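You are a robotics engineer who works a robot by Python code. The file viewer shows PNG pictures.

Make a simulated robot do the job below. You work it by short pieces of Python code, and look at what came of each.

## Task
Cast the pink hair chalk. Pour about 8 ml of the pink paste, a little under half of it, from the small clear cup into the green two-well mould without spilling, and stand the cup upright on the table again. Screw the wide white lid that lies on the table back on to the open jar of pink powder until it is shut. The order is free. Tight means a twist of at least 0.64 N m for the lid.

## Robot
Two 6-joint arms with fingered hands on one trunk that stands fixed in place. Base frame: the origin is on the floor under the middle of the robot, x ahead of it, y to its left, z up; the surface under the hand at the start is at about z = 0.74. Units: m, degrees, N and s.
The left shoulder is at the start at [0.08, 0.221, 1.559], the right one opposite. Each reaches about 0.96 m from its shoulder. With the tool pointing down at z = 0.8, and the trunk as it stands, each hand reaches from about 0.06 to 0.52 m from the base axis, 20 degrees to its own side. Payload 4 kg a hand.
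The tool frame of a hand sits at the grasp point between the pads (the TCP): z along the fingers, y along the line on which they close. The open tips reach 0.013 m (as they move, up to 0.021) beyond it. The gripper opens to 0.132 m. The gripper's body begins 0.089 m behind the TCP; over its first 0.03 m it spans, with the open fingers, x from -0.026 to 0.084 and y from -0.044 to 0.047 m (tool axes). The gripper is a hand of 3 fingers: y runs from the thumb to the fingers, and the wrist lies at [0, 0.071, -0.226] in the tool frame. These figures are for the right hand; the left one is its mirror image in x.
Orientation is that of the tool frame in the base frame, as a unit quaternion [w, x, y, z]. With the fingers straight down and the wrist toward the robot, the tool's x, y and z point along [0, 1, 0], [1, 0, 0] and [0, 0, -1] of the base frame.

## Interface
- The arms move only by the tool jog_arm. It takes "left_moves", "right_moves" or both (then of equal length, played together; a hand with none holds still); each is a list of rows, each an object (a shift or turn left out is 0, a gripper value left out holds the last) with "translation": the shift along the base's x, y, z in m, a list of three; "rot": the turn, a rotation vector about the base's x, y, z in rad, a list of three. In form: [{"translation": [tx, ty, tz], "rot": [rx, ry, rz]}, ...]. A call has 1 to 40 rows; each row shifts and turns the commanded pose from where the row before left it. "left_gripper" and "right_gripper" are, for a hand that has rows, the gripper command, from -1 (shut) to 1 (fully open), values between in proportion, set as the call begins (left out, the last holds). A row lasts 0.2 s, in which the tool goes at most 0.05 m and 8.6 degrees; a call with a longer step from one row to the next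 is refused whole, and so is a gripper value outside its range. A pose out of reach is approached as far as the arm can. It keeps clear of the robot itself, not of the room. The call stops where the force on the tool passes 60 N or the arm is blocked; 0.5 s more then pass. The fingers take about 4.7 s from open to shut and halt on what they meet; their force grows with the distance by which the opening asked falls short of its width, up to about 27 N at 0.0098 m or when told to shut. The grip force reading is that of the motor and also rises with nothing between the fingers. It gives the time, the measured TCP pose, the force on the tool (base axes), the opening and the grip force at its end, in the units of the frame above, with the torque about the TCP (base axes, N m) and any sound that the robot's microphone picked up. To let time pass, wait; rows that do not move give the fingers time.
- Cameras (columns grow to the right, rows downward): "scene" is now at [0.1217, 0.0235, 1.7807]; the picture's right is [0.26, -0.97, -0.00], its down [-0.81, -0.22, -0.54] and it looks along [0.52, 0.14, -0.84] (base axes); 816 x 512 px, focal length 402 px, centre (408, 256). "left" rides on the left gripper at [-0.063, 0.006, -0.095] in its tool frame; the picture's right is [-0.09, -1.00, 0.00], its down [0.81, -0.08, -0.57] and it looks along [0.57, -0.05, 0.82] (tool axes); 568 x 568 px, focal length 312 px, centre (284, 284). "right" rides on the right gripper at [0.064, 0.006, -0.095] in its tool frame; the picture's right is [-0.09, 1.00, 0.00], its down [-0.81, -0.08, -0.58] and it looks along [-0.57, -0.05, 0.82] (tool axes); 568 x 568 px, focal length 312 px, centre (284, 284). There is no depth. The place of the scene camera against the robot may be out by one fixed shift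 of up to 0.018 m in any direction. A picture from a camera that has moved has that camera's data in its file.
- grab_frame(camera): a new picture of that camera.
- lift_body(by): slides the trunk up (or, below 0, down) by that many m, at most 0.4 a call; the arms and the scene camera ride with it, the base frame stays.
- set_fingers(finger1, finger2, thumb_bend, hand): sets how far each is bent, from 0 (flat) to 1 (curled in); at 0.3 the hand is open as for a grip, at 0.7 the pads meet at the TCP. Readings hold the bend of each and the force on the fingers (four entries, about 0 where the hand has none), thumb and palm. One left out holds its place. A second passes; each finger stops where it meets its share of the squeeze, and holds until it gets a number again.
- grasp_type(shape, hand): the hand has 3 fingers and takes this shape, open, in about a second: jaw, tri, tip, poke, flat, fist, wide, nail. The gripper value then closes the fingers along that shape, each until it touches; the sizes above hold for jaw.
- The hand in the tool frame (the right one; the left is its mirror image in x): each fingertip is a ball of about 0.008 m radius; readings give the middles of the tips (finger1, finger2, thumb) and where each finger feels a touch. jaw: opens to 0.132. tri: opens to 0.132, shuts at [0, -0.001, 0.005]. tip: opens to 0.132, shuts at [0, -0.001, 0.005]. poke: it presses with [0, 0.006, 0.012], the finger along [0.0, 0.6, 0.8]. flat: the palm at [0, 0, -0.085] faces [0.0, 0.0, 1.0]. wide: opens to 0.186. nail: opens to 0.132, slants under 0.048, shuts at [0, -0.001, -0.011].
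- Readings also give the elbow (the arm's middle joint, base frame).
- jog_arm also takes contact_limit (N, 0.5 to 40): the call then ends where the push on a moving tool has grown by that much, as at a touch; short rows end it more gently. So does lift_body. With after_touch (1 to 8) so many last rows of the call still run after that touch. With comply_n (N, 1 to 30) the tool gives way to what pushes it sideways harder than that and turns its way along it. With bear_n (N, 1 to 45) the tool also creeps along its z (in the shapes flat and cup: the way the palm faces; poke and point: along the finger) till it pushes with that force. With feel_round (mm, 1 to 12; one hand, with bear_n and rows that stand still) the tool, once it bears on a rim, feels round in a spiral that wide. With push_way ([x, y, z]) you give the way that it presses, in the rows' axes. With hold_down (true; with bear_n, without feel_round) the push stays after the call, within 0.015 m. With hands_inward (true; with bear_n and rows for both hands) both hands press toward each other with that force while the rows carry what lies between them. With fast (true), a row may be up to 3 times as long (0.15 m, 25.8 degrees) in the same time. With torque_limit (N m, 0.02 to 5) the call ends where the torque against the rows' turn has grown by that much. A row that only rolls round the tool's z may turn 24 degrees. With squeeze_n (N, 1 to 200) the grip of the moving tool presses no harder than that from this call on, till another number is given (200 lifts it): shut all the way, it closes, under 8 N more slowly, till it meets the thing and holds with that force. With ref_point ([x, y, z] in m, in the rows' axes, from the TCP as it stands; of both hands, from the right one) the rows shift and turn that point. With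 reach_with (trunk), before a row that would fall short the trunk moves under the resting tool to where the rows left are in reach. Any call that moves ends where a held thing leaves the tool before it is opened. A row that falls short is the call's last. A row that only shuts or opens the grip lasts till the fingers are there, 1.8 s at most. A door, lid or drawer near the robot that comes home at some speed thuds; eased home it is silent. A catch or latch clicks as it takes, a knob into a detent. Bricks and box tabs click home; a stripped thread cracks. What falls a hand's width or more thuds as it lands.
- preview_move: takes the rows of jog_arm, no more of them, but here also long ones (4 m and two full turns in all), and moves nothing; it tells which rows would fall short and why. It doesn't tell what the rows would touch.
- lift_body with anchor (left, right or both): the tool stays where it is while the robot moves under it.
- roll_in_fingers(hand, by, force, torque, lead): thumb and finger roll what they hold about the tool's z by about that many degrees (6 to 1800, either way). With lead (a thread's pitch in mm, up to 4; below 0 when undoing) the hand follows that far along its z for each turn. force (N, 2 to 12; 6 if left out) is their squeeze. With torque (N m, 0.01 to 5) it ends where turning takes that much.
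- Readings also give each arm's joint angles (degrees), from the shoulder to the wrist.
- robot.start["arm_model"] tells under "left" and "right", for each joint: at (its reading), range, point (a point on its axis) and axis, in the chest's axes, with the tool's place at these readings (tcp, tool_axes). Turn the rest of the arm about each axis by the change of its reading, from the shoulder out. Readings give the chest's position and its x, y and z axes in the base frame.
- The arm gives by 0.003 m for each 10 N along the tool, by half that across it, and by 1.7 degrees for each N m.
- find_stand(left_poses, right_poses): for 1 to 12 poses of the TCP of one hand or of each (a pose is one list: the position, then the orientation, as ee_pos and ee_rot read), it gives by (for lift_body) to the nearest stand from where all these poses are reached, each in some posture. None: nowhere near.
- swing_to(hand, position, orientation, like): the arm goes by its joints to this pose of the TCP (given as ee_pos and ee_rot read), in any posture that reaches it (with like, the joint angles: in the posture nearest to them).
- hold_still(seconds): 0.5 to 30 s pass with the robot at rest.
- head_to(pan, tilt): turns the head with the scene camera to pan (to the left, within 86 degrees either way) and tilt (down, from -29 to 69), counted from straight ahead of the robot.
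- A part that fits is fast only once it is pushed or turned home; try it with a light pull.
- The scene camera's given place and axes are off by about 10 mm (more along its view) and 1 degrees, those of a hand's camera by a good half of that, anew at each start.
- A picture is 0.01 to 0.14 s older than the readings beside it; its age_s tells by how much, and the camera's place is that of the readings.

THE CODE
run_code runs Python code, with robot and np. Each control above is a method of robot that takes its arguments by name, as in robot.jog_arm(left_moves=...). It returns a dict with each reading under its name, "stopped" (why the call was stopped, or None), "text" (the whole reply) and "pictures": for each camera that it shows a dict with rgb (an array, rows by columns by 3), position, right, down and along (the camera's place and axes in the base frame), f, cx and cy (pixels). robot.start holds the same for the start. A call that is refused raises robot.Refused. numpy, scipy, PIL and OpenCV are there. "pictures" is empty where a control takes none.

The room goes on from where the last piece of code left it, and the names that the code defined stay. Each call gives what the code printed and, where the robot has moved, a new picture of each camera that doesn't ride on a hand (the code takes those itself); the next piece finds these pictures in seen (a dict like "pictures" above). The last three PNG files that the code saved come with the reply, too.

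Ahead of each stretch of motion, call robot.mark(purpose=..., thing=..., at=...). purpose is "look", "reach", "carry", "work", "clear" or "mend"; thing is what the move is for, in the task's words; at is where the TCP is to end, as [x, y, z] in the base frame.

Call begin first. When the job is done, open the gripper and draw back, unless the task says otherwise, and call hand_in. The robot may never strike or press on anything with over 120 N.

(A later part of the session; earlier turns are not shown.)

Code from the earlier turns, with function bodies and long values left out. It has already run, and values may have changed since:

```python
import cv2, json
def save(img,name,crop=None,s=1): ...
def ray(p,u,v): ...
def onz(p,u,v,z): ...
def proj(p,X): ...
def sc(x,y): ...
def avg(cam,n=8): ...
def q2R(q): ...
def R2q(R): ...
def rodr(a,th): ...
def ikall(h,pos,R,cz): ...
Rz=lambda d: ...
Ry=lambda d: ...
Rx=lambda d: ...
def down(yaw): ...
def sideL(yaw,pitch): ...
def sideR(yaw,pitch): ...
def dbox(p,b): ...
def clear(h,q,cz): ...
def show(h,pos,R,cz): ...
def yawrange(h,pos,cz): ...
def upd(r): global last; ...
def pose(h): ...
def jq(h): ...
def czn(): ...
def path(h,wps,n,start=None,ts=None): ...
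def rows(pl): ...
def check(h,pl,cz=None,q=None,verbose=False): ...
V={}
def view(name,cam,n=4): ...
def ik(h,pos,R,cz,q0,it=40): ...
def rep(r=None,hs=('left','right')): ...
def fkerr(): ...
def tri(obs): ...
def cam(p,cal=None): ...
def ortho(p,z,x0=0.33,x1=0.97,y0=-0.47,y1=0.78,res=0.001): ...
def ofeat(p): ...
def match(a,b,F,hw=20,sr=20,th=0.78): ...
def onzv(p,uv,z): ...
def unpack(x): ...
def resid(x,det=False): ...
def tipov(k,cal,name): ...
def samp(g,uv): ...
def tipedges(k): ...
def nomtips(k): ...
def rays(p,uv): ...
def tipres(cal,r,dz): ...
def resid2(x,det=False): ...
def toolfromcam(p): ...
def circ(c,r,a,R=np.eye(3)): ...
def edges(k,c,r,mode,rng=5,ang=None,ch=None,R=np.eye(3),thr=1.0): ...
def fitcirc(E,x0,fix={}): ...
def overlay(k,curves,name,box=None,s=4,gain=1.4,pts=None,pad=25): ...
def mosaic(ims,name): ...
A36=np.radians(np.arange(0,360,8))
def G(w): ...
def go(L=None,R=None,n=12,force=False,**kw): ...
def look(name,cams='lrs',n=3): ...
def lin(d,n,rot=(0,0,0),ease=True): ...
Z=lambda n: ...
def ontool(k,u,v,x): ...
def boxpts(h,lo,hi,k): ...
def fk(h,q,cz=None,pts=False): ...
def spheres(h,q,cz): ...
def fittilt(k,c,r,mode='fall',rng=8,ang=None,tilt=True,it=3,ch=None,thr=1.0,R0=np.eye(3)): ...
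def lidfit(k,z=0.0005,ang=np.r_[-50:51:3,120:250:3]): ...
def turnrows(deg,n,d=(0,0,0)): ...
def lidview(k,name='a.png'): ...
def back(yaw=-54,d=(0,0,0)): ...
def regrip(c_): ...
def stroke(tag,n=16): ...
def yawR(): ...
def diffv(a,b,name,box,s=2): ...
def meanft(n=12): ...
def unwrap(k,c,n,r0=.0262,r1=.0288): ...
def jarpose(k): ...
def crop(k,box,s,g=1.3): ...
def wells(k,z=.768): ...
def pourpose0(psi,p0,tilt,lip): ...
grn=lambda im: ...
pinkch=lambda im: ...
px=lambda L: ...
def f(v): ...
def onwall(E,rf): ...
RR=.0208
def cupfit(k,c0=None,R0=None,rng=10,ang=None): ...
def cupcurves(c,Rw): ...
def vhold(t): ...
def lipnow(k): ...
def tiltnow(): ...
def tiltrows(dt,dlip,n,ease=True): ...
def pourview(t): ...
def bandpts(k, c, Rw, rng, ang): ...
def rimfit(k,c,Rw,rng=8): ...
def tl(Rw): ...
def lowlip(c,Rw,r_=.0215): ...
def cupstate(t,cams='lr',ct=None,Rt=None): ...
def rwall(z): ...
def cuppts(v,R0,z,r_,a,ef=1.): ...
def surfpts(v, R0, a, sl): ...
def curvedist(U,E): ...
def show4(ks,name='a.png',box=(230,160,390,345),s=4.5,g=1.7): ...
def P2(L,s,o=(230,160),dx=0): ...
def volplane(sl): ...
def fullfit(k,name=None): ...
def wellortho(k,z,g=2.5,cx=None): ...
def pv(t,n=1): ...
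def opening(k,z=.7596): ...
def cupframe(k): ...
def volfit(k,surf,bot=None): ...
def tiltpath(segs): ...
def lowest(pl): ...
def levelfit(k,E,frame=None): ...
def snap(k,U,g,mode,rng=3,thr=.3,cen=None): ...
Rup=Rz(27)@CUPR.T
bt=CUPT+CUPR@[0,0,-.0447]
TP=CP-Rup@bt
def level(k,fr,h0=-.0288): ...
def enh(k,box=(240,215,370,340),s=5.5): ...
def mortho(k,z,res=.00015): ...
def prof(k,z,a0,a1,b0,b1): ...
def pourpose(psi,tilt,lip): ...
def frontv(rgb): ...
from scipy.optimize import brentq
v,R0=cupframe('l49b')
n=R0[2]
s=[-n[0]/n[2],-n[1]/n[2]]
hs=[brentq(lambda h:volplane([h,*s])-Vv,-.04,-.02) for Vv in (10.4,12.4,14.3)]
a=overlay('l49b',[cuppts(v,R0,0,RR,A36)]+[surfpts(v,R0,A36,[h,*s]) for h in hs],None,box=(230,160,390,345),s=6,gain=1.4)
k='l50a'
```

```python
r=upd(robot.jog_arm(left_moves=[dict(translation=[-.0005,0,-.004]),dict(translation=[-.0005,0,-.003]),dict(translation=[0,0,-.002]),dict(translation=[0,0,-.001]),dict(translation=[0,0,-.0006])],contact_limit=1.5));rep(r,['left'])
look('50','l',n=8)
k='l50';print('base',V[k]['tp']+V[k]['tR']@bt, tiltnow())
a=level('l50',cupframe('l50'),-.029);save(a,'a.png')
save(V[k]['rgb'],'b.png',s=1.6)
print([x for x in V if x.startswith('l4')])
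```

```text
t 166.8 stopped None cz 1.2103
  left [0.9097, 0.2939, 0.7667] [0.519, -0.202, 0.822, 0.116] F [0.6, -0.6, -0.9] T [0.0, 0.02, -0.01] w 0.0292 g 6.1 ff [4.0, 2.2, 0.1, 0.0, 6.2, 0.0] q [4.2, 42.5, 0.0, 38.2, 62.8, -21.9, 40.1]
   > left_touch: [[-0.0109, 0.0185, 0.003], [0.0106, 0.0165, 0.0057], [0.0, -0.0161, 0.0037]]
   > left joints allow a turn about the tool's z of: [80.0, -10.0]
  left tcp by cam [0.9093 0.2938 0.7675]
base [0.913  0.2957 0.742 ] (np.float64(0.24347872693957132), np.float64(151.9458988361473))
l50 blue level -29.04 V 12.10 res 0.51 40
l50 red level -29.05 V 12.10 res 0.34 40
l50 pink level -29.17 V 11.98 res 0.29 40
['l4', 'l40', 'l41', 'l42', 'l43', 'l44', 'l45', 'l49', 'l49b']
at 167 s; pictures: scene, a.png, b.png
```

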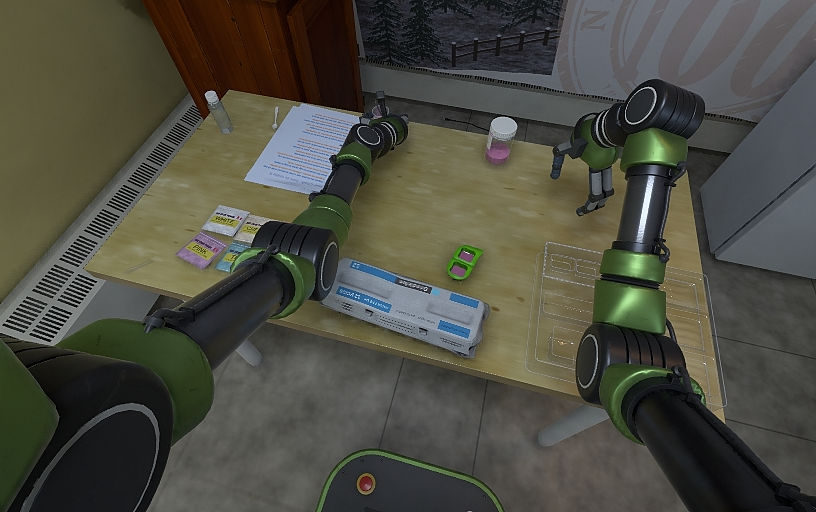

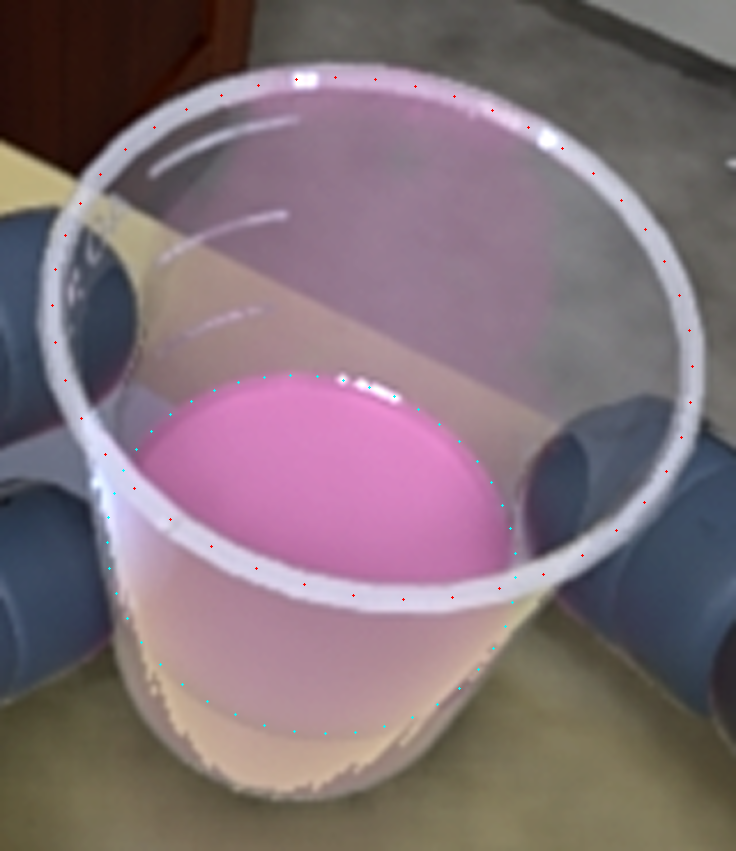

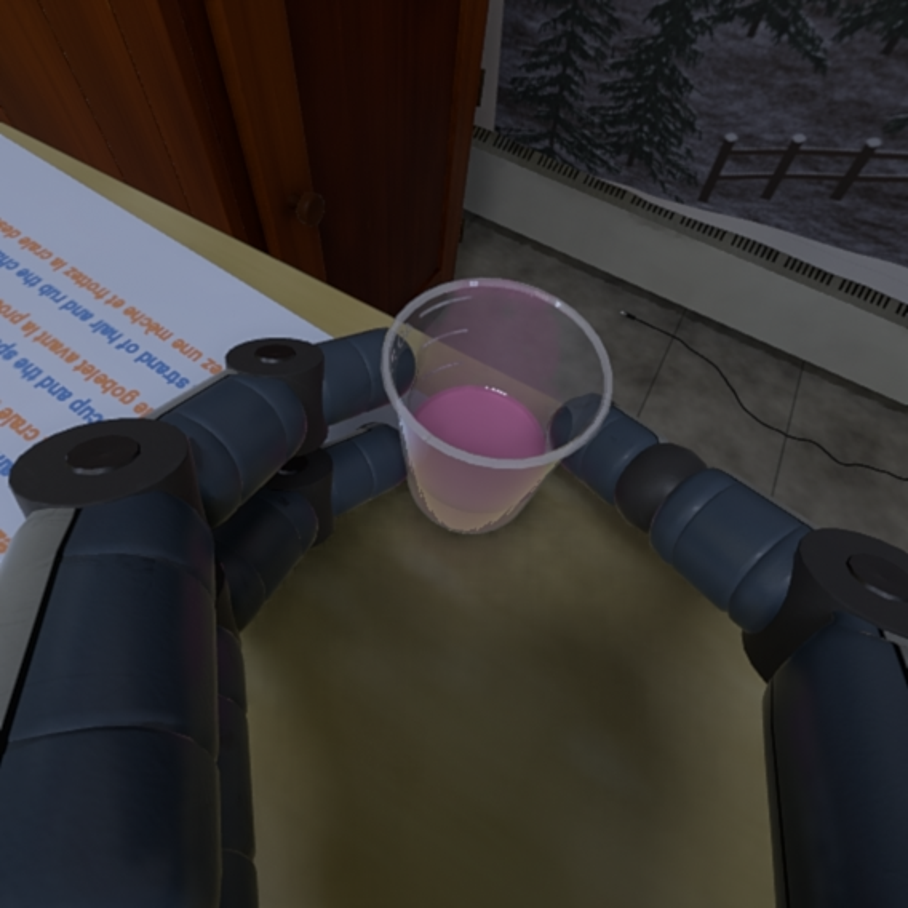

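```python
r=upd(robot.jog_arm(left_moves=[dict(translation=[-.0004,0,-.0008]),dict(translation=[0,0,-.0006]),dict(translation=[0,0,-.0005])],contact_limit=1.5));rep(r,['left'])
look('51','l',n=6)
k='l51';print('base',V[k]['tp']+V[k]['tR']@bt, tiltnow())
a=level('l51',cupframe('l51'),-.029);save(a,'a.png')
print(r['text'][:900])
```

```text
t 167.6 stopped None cz 1.2103
  left [0.9079, 0.2947, 0.7669] [0.52, -0.201, 0.822, 0.117] F [-0.5, 0.6, 0.0] T [0.02, 0.02, -0.01] w 0.0292 g 6.2 ff [4.1, 2.3, 0.0, 0.0, 6.2, 0.0] q [4.2, 42.7, 0.0, 37.8, 63.6, -21.8, 39.2]
   > left_touch: [[-0.0109, 0.0185, 0.0025], [0.0115, 0.0172, 0.0065], [0.0004, -0.0164, 0.003]]
   > left joints allow a turn about the tool's z of: [70.0, -10.0]
  left tcp by cam [0.9083 0.2933 0.7657]
base [0.912  0.2952 0.7402] (np.float64(0.2796118428305732), np.float64(-167.15824742847252))
l51 blue level -29.12 V 12.03 res 0.58 39
l51 red level -29.14 V 12.01 res 0.41 40
l51 pink level -29.28 V 11.89 res 0.26 40
t: 167.6
left_ee_pos: [0.9079, 0.2947, 0.7669]
left_ee_rot: [0.52, -0.201, 0.822, 0.117]
left_ft_force: [-0.5, 0.6, 0.0]
left_torque: [0.02, 0.02, -0.01]
left_grip_width: 0.0292
left_grasp_force: 6.2
left_shape: jaw
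left_bend: [0.61, 0.61, 0.61]
left_finger forces: [4.1, 2.3, 0.0, 0.0, 6.2, 0.0]
left_fingertips: [[-0.012, 0.0236, 0.0052], [0.0123, 0.0235, 0.0054], [0.0004, -0.0245, 0.0041]]
left_touch: [[-0.0109, 0.0185, 0.0025], [0.0115, 0.0172, 0.0065], [0.0004, -0.0164, 0.003]]
left_joint angles: [4.2, 42.7, 0.0, 37.8, 63.6, -21.8, 39.2]
left_elbow: [0.3618, 0.2424, 0.9586]
right_ee_pos: [0.7008, -0.152, 0.854]
right_ee_rot: [-0.002, 0.906, -0.424, 0.0]
right_ft_force: [0.0, -0.1, -0.6]
right_torque: [-0.03, -0.02, 0.01]
right_grip_width: 0.078
right_grasp_force: 0.0
right_shape: jaw
right_bend: [0.47, 0.46, 0.46]
right_finger forces: [0.0, 0.0, 0.1, 0.0, 0.0, 0.0]
right_fingertips: [
at 168 s; pictures: scene, a.png
```

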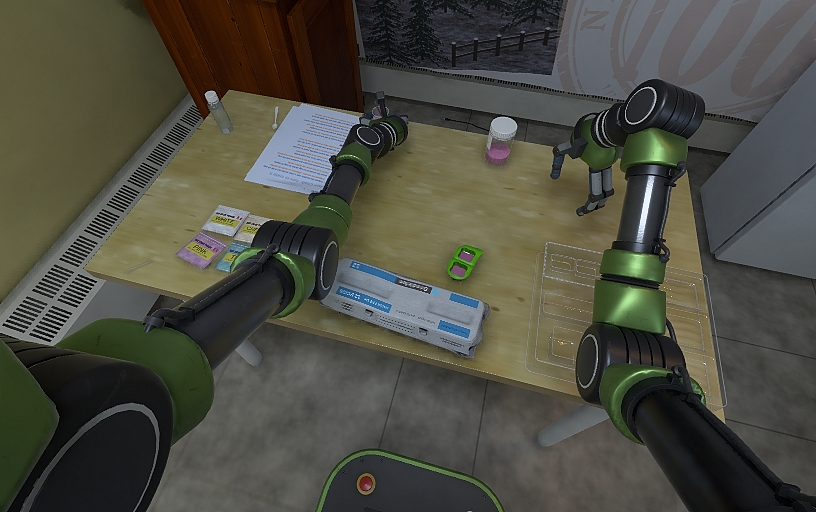

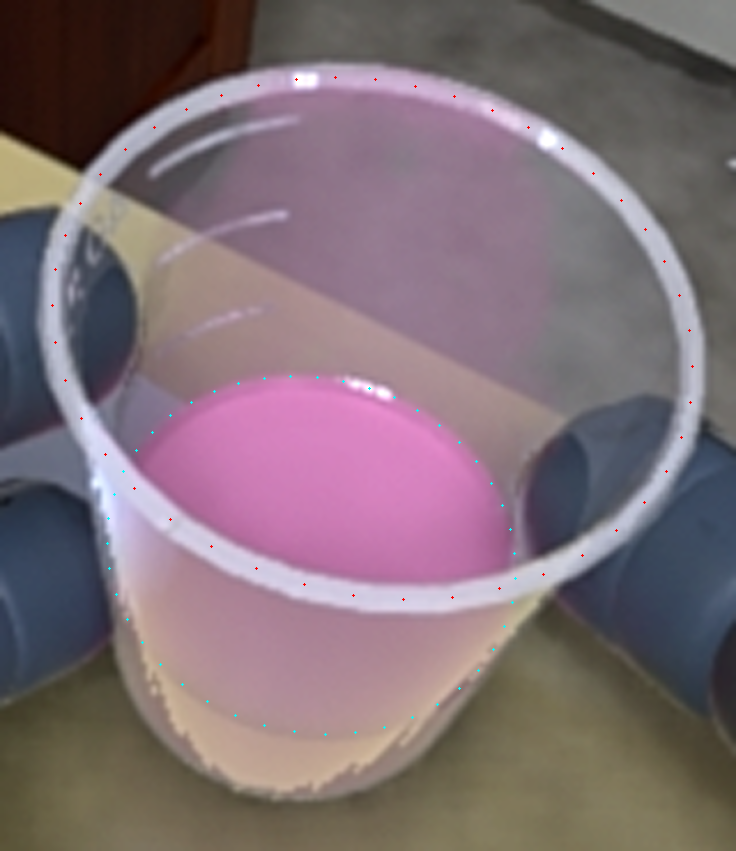

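```python
p,R=pose('left');print(R, [ (p+R@np.array(t))[2]-.008 for t in ([.012,.038,.012],[-.012,.038,.012],[0,-.039,.012])])
robot.mark(purpose='clear',thing='small clear cup',at=[0.80,0.24,0.87])
r=upd(robot.jog_arm(left_moves=Z(1),left_gripper=G(0.062)));rep(r,['left'])
look('52','l',n=4)
save(V['l52']['rgb'],'a.png',s=1.6)
```

```text
[[-0.3785 -0.452   0.8077]
 [-0.2087  0.8918  0.4013]
 [-0.9018 -0.0167 -0.4319]] [np.float64(0.7422616790678422), np.float64(0.7639038493302166), np.float64(0.7543678245985199)]
t 168.9 stopped None cz 1.2103
  left [0.9079, 0.2944, 0.7668] [0.519, -0.201, 0.823, 0.117] F [0.4, -0.9, -0.9] T [-0.02, -0.03, 0.03] w 0.0615 g 0.1 ff [0.0, 0.0, 0.0, 0.1, 0.1, 0.1] q [4.2, 42.7, 0.0, 37.7, 63.6, -21.8, 39.2]
   > left_mean force: [-0.41, -0.05, 0.03]
   > right_mean force: [0.16, -0.05, -0.16]
   > left joints allow a turn about the tool's z of: [70.0, -10.0]
  left tcp by cam [0.9083 0.293  0.7656]
at 169 s; pictures: scene, a.png
```

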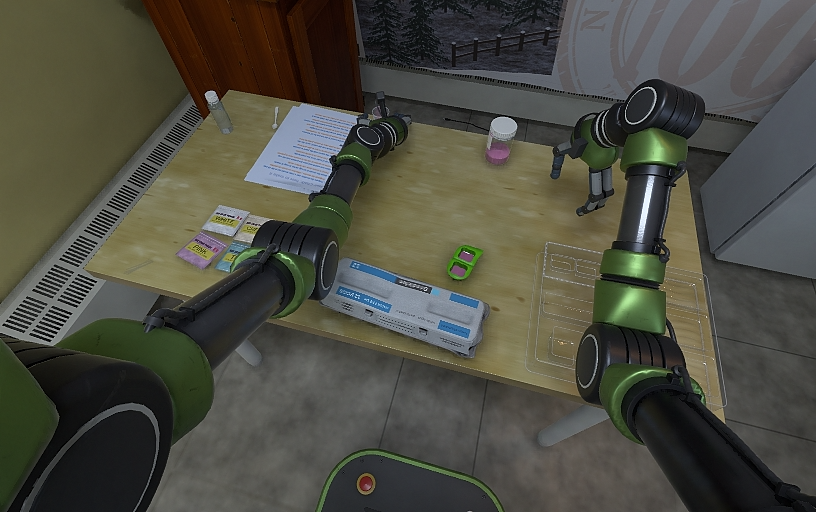

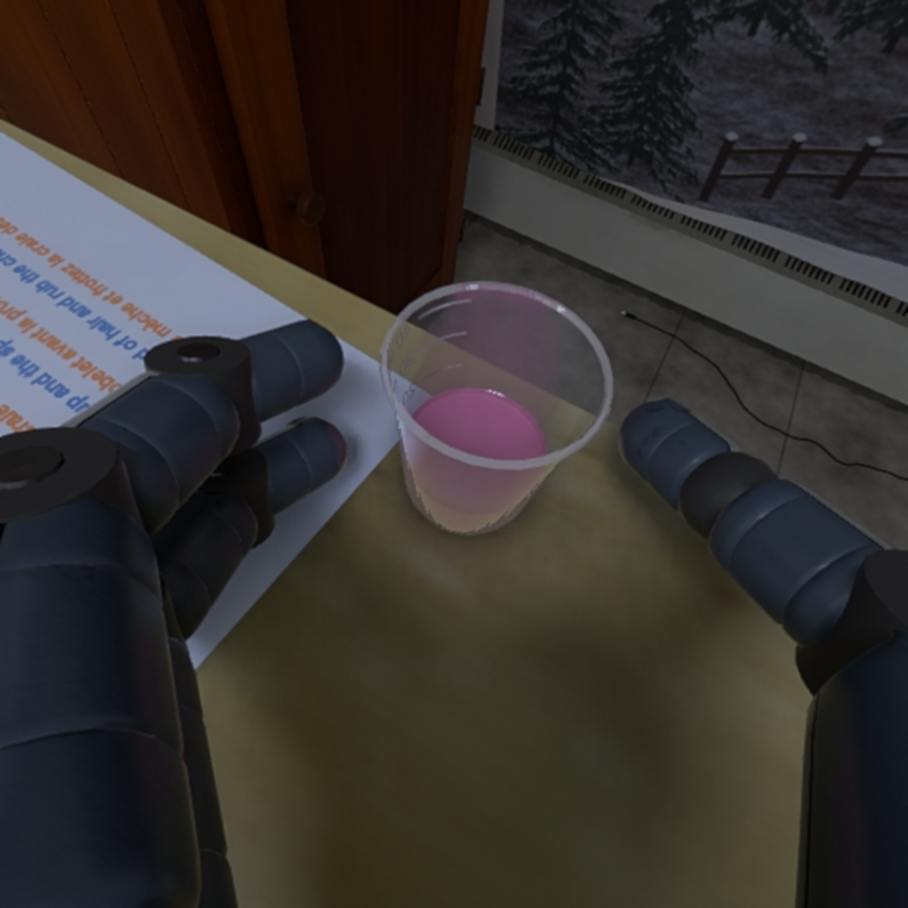

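```python
p,R=pose('left')
r=go(L=[(p+[-.022,-.011,.020],R),(p+[-.055,-.027,.055],sideL(25,26)),((0.80,0.24,0.87),sideL(22,28))],n=11)
look('53','lrs',n=6)
save(np.clip(V['l53']['rgb']*1.3,0,255),'a.png',s=1.6)
save(np.clip(V['r53']['rgb']*1.3,0,255),'b.png',s=1.6)
save(np.clip(V['s53']['rgb']*1.3,0,255),'c.png',crop=(340,80,560,300),s=5)
```

```text
left end q [  1.  22.  91.  28. -50.  81.] maxerr 0.0002 max dq 7 clear (0.036, 'el', 'carton') step 0.020 0.9
t 172.2 stopped None cz 1.2095
  left [0.8008, 0.2383, 0.8692] [0.508, -0.163, 0.84, 0.101] F [0.6, 0.3, -0.2] T [0.0, 0.0, -0.02] w 0.0616 g 0.1 ff [0.1, 0.0, 0.1, 0.0, 0.0, 0.1] q [0.8, 22.1, 0.0, 91.1, 27.8, -49.0, 81.1]
   > left joints allow a turn about the tool's z of: [290.0, -40.0]
  left tcp by cam [0.7998 0.2388 0.87  ]
  right tcp by cam [ 0.6997 -0.1515  0.8535]
at 172 s; pictures: scene, a.png, b.png, c.png
```

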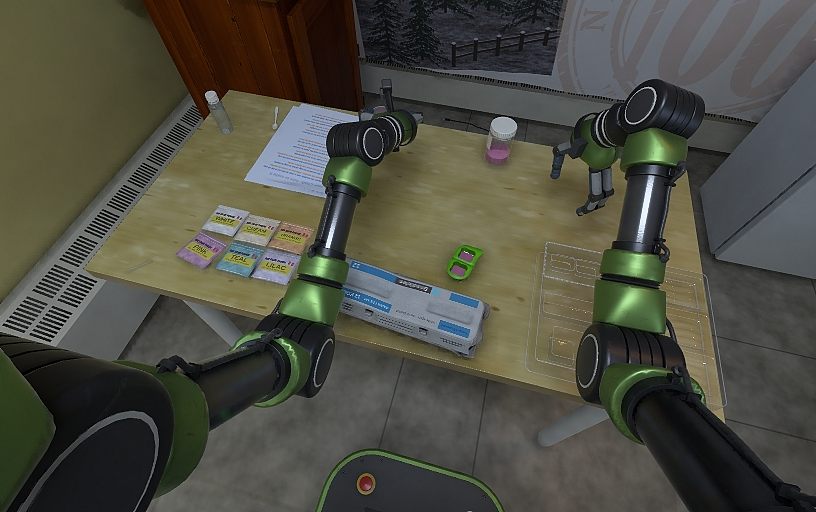

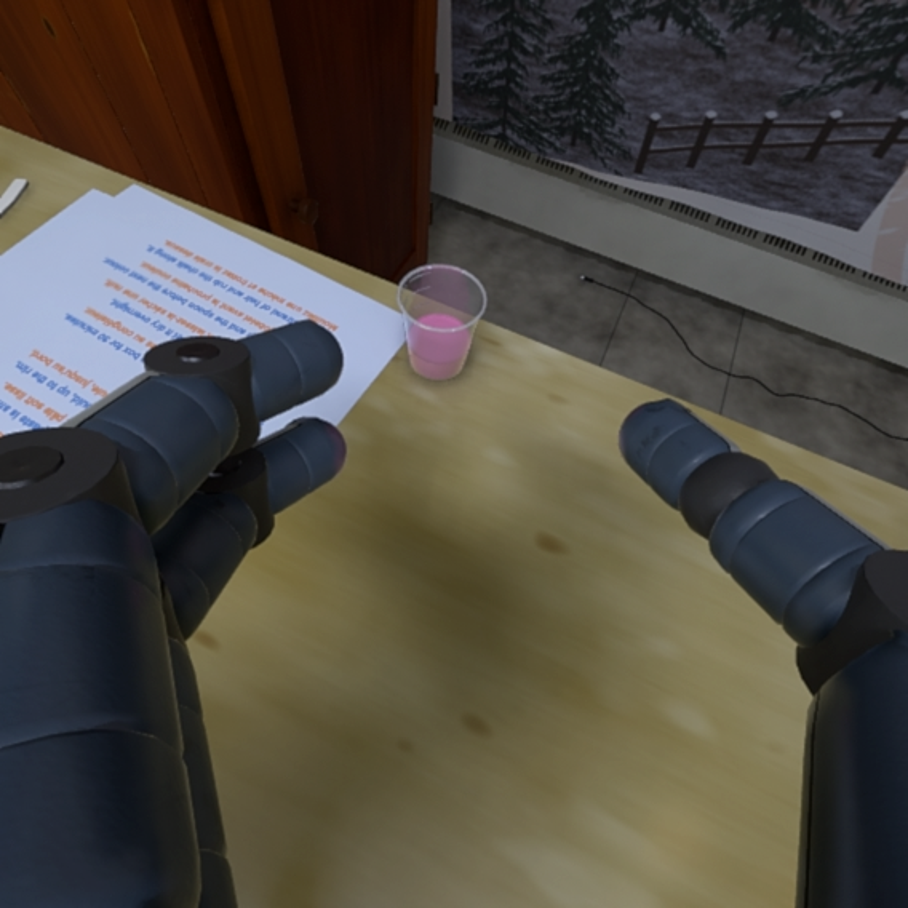

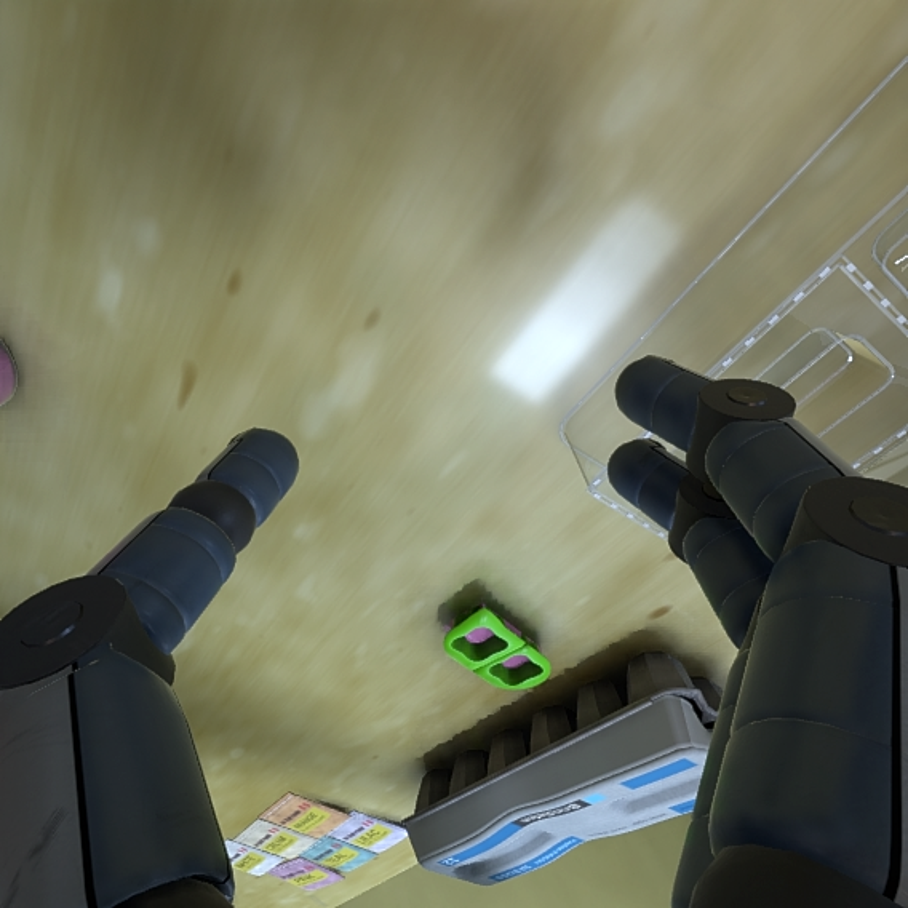

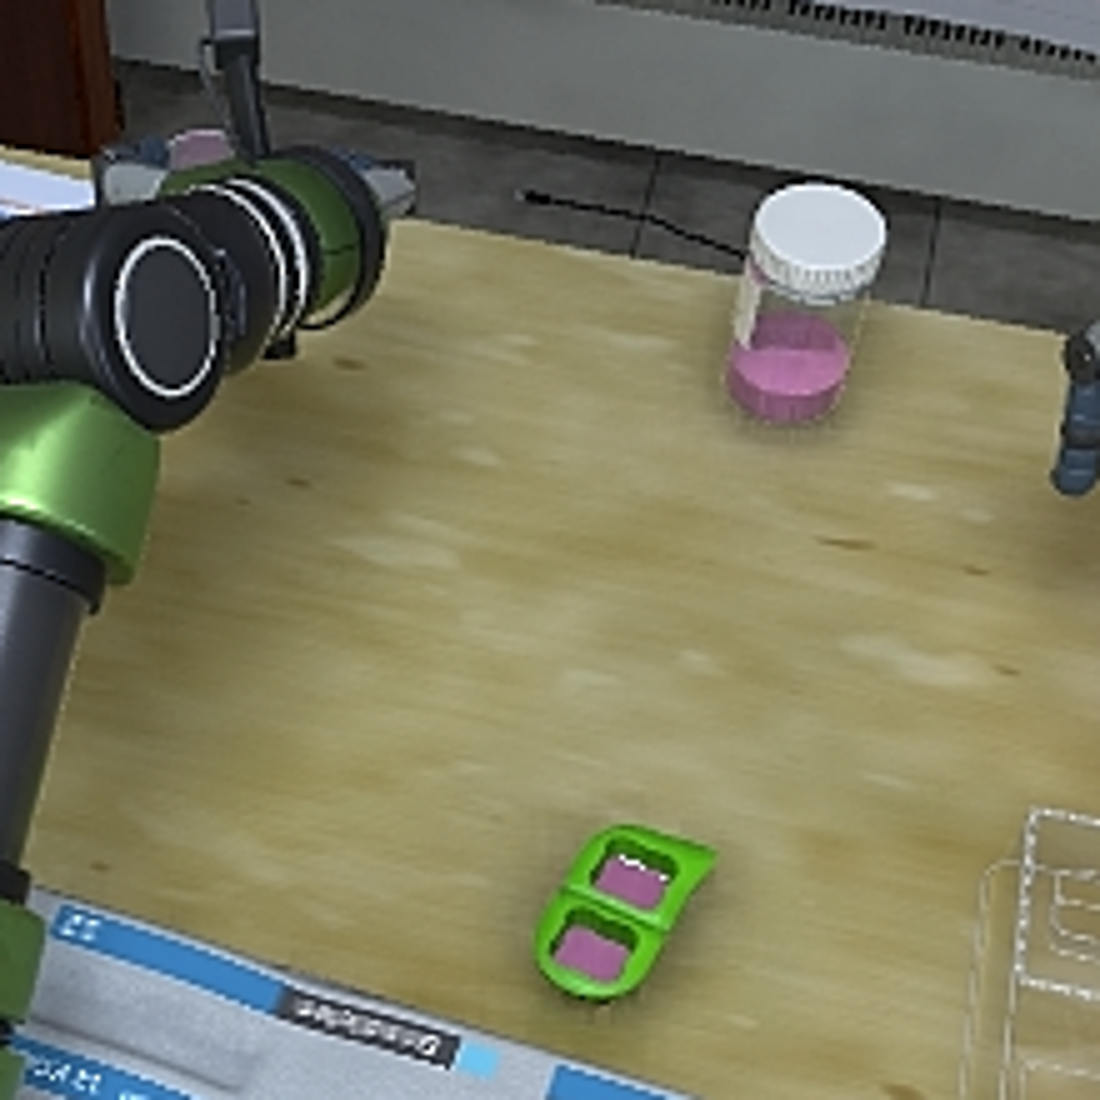

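```python
def rect(p,z,s=900):
    xs=np.arange(1.0,0.28,-1/s);ys=np.arange(0.85,-0.55,-1/s);X,Y=np.meshgrid(xs,ys,indexing='ij')
    P=np.stack([X,Y,np.full_like(X,z)],-1)-np.array(p['position'])
    d=P@np.array(p['along']);u=p['cx']+p['f']*(P@np.array(p['right']))/d;v=p['cy']+p['f']*(P@np.array(p['down']))/d
    return cv2.remap(np.asarray(p['rgb']).astype(np.uint8),u.astype(np.float32),v.astype(np.float32),cv2.INTER_CUBIC)
p0=robot.start['pictures']['scene'];p1=V['s53']
save(np.vstack([rect(p0,.7405),rect(p1,.7405)]),'a.png')
ks=[k for k in V if k.startswith('r') and 'tp' in V[k] and np.linalg.norm(V[k]['tp']-V['r53']['tp'])<.003];print(ks)
sel=[ks[0],ks[len(ks)//2],ks[-1]]
save(np.hstack([np.clip(V[k]['rgb'][355:445,265:355]*1.7,0,255) for k in sel]),'b.png',s=6);print(sel)
```

```text
['r23', 'r28', 'r29', 'r30', 'r31', 'r32', 'r33', 'r34', 'r35', 'r36', 'r37', 'r38', 'r40', 'r41', 'r42', 'r43', 'r44', 'r45', 'r49', 'r49b', 'r53']
['r23', 'r37', 'r53']
at 172 s; pictures: a.png, b.png
```

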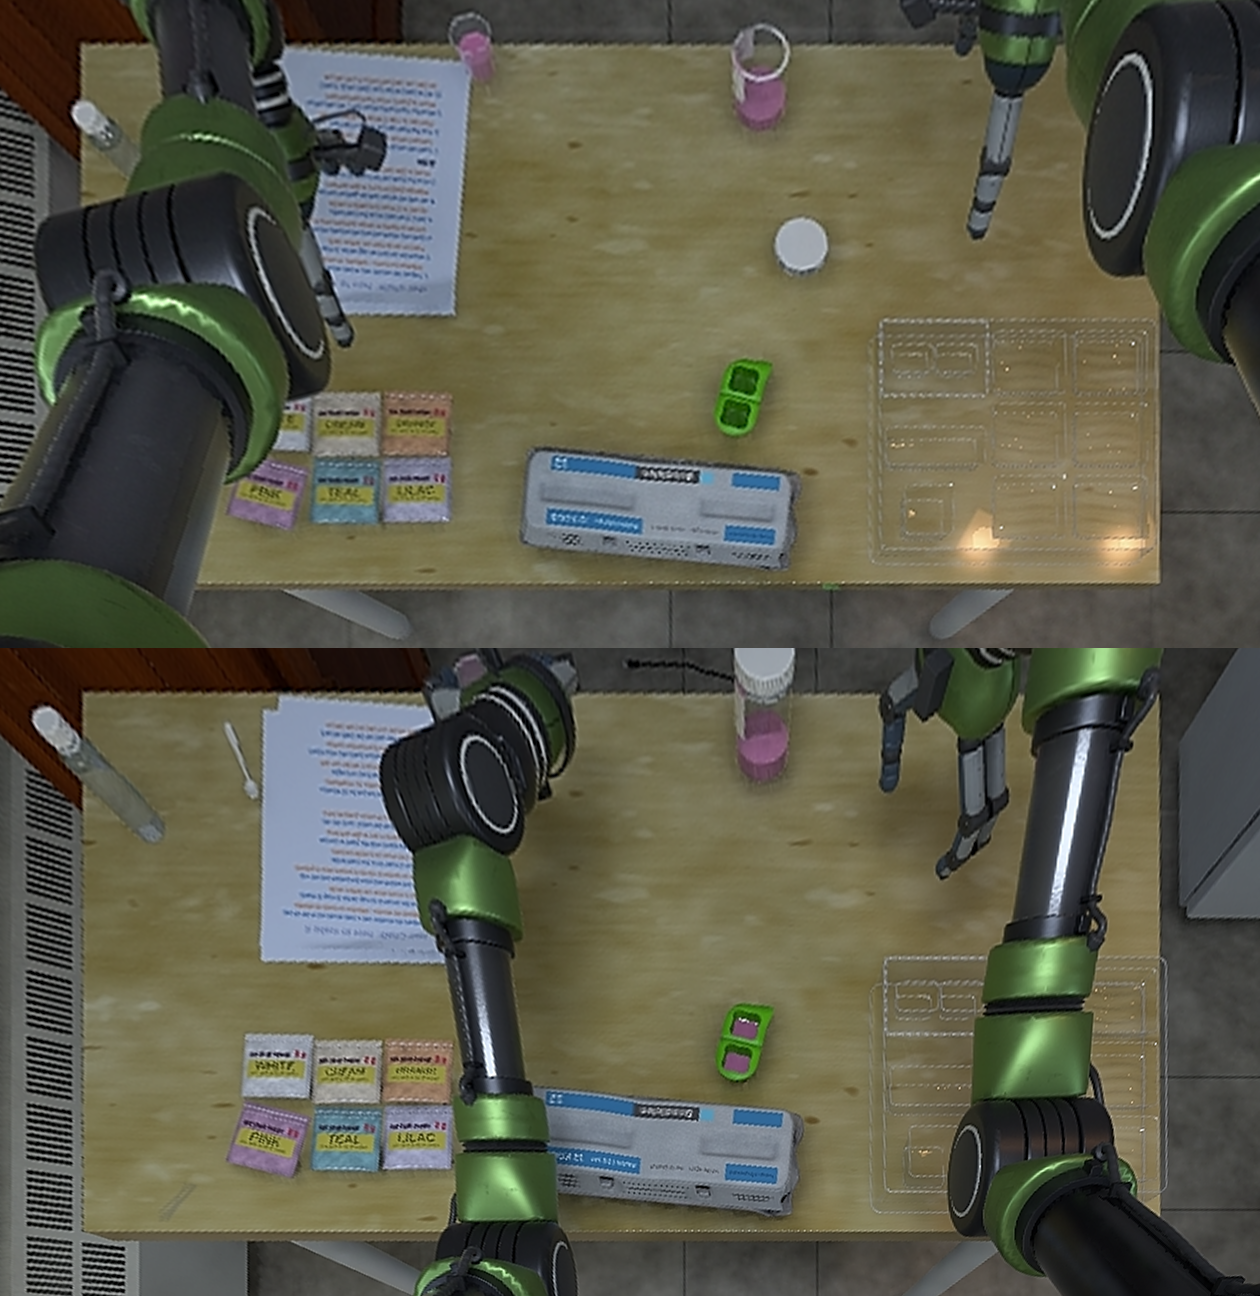

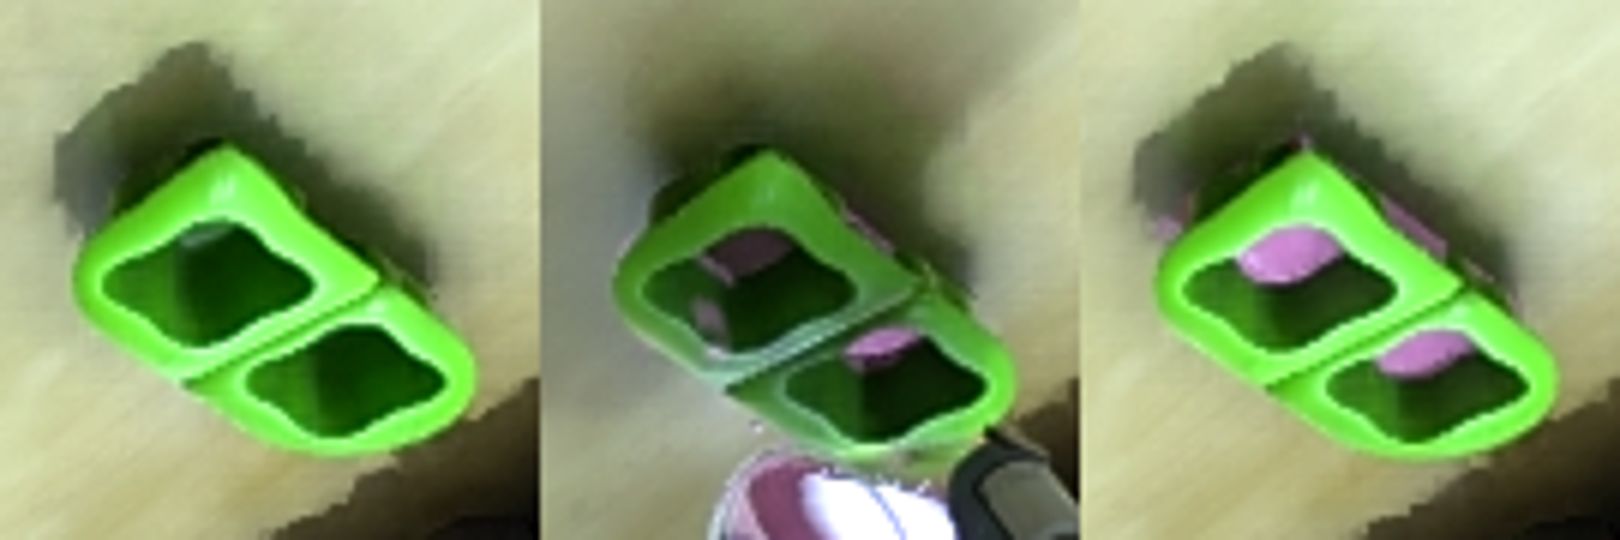

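Request:
hand_in()

```text
Handed in.
```

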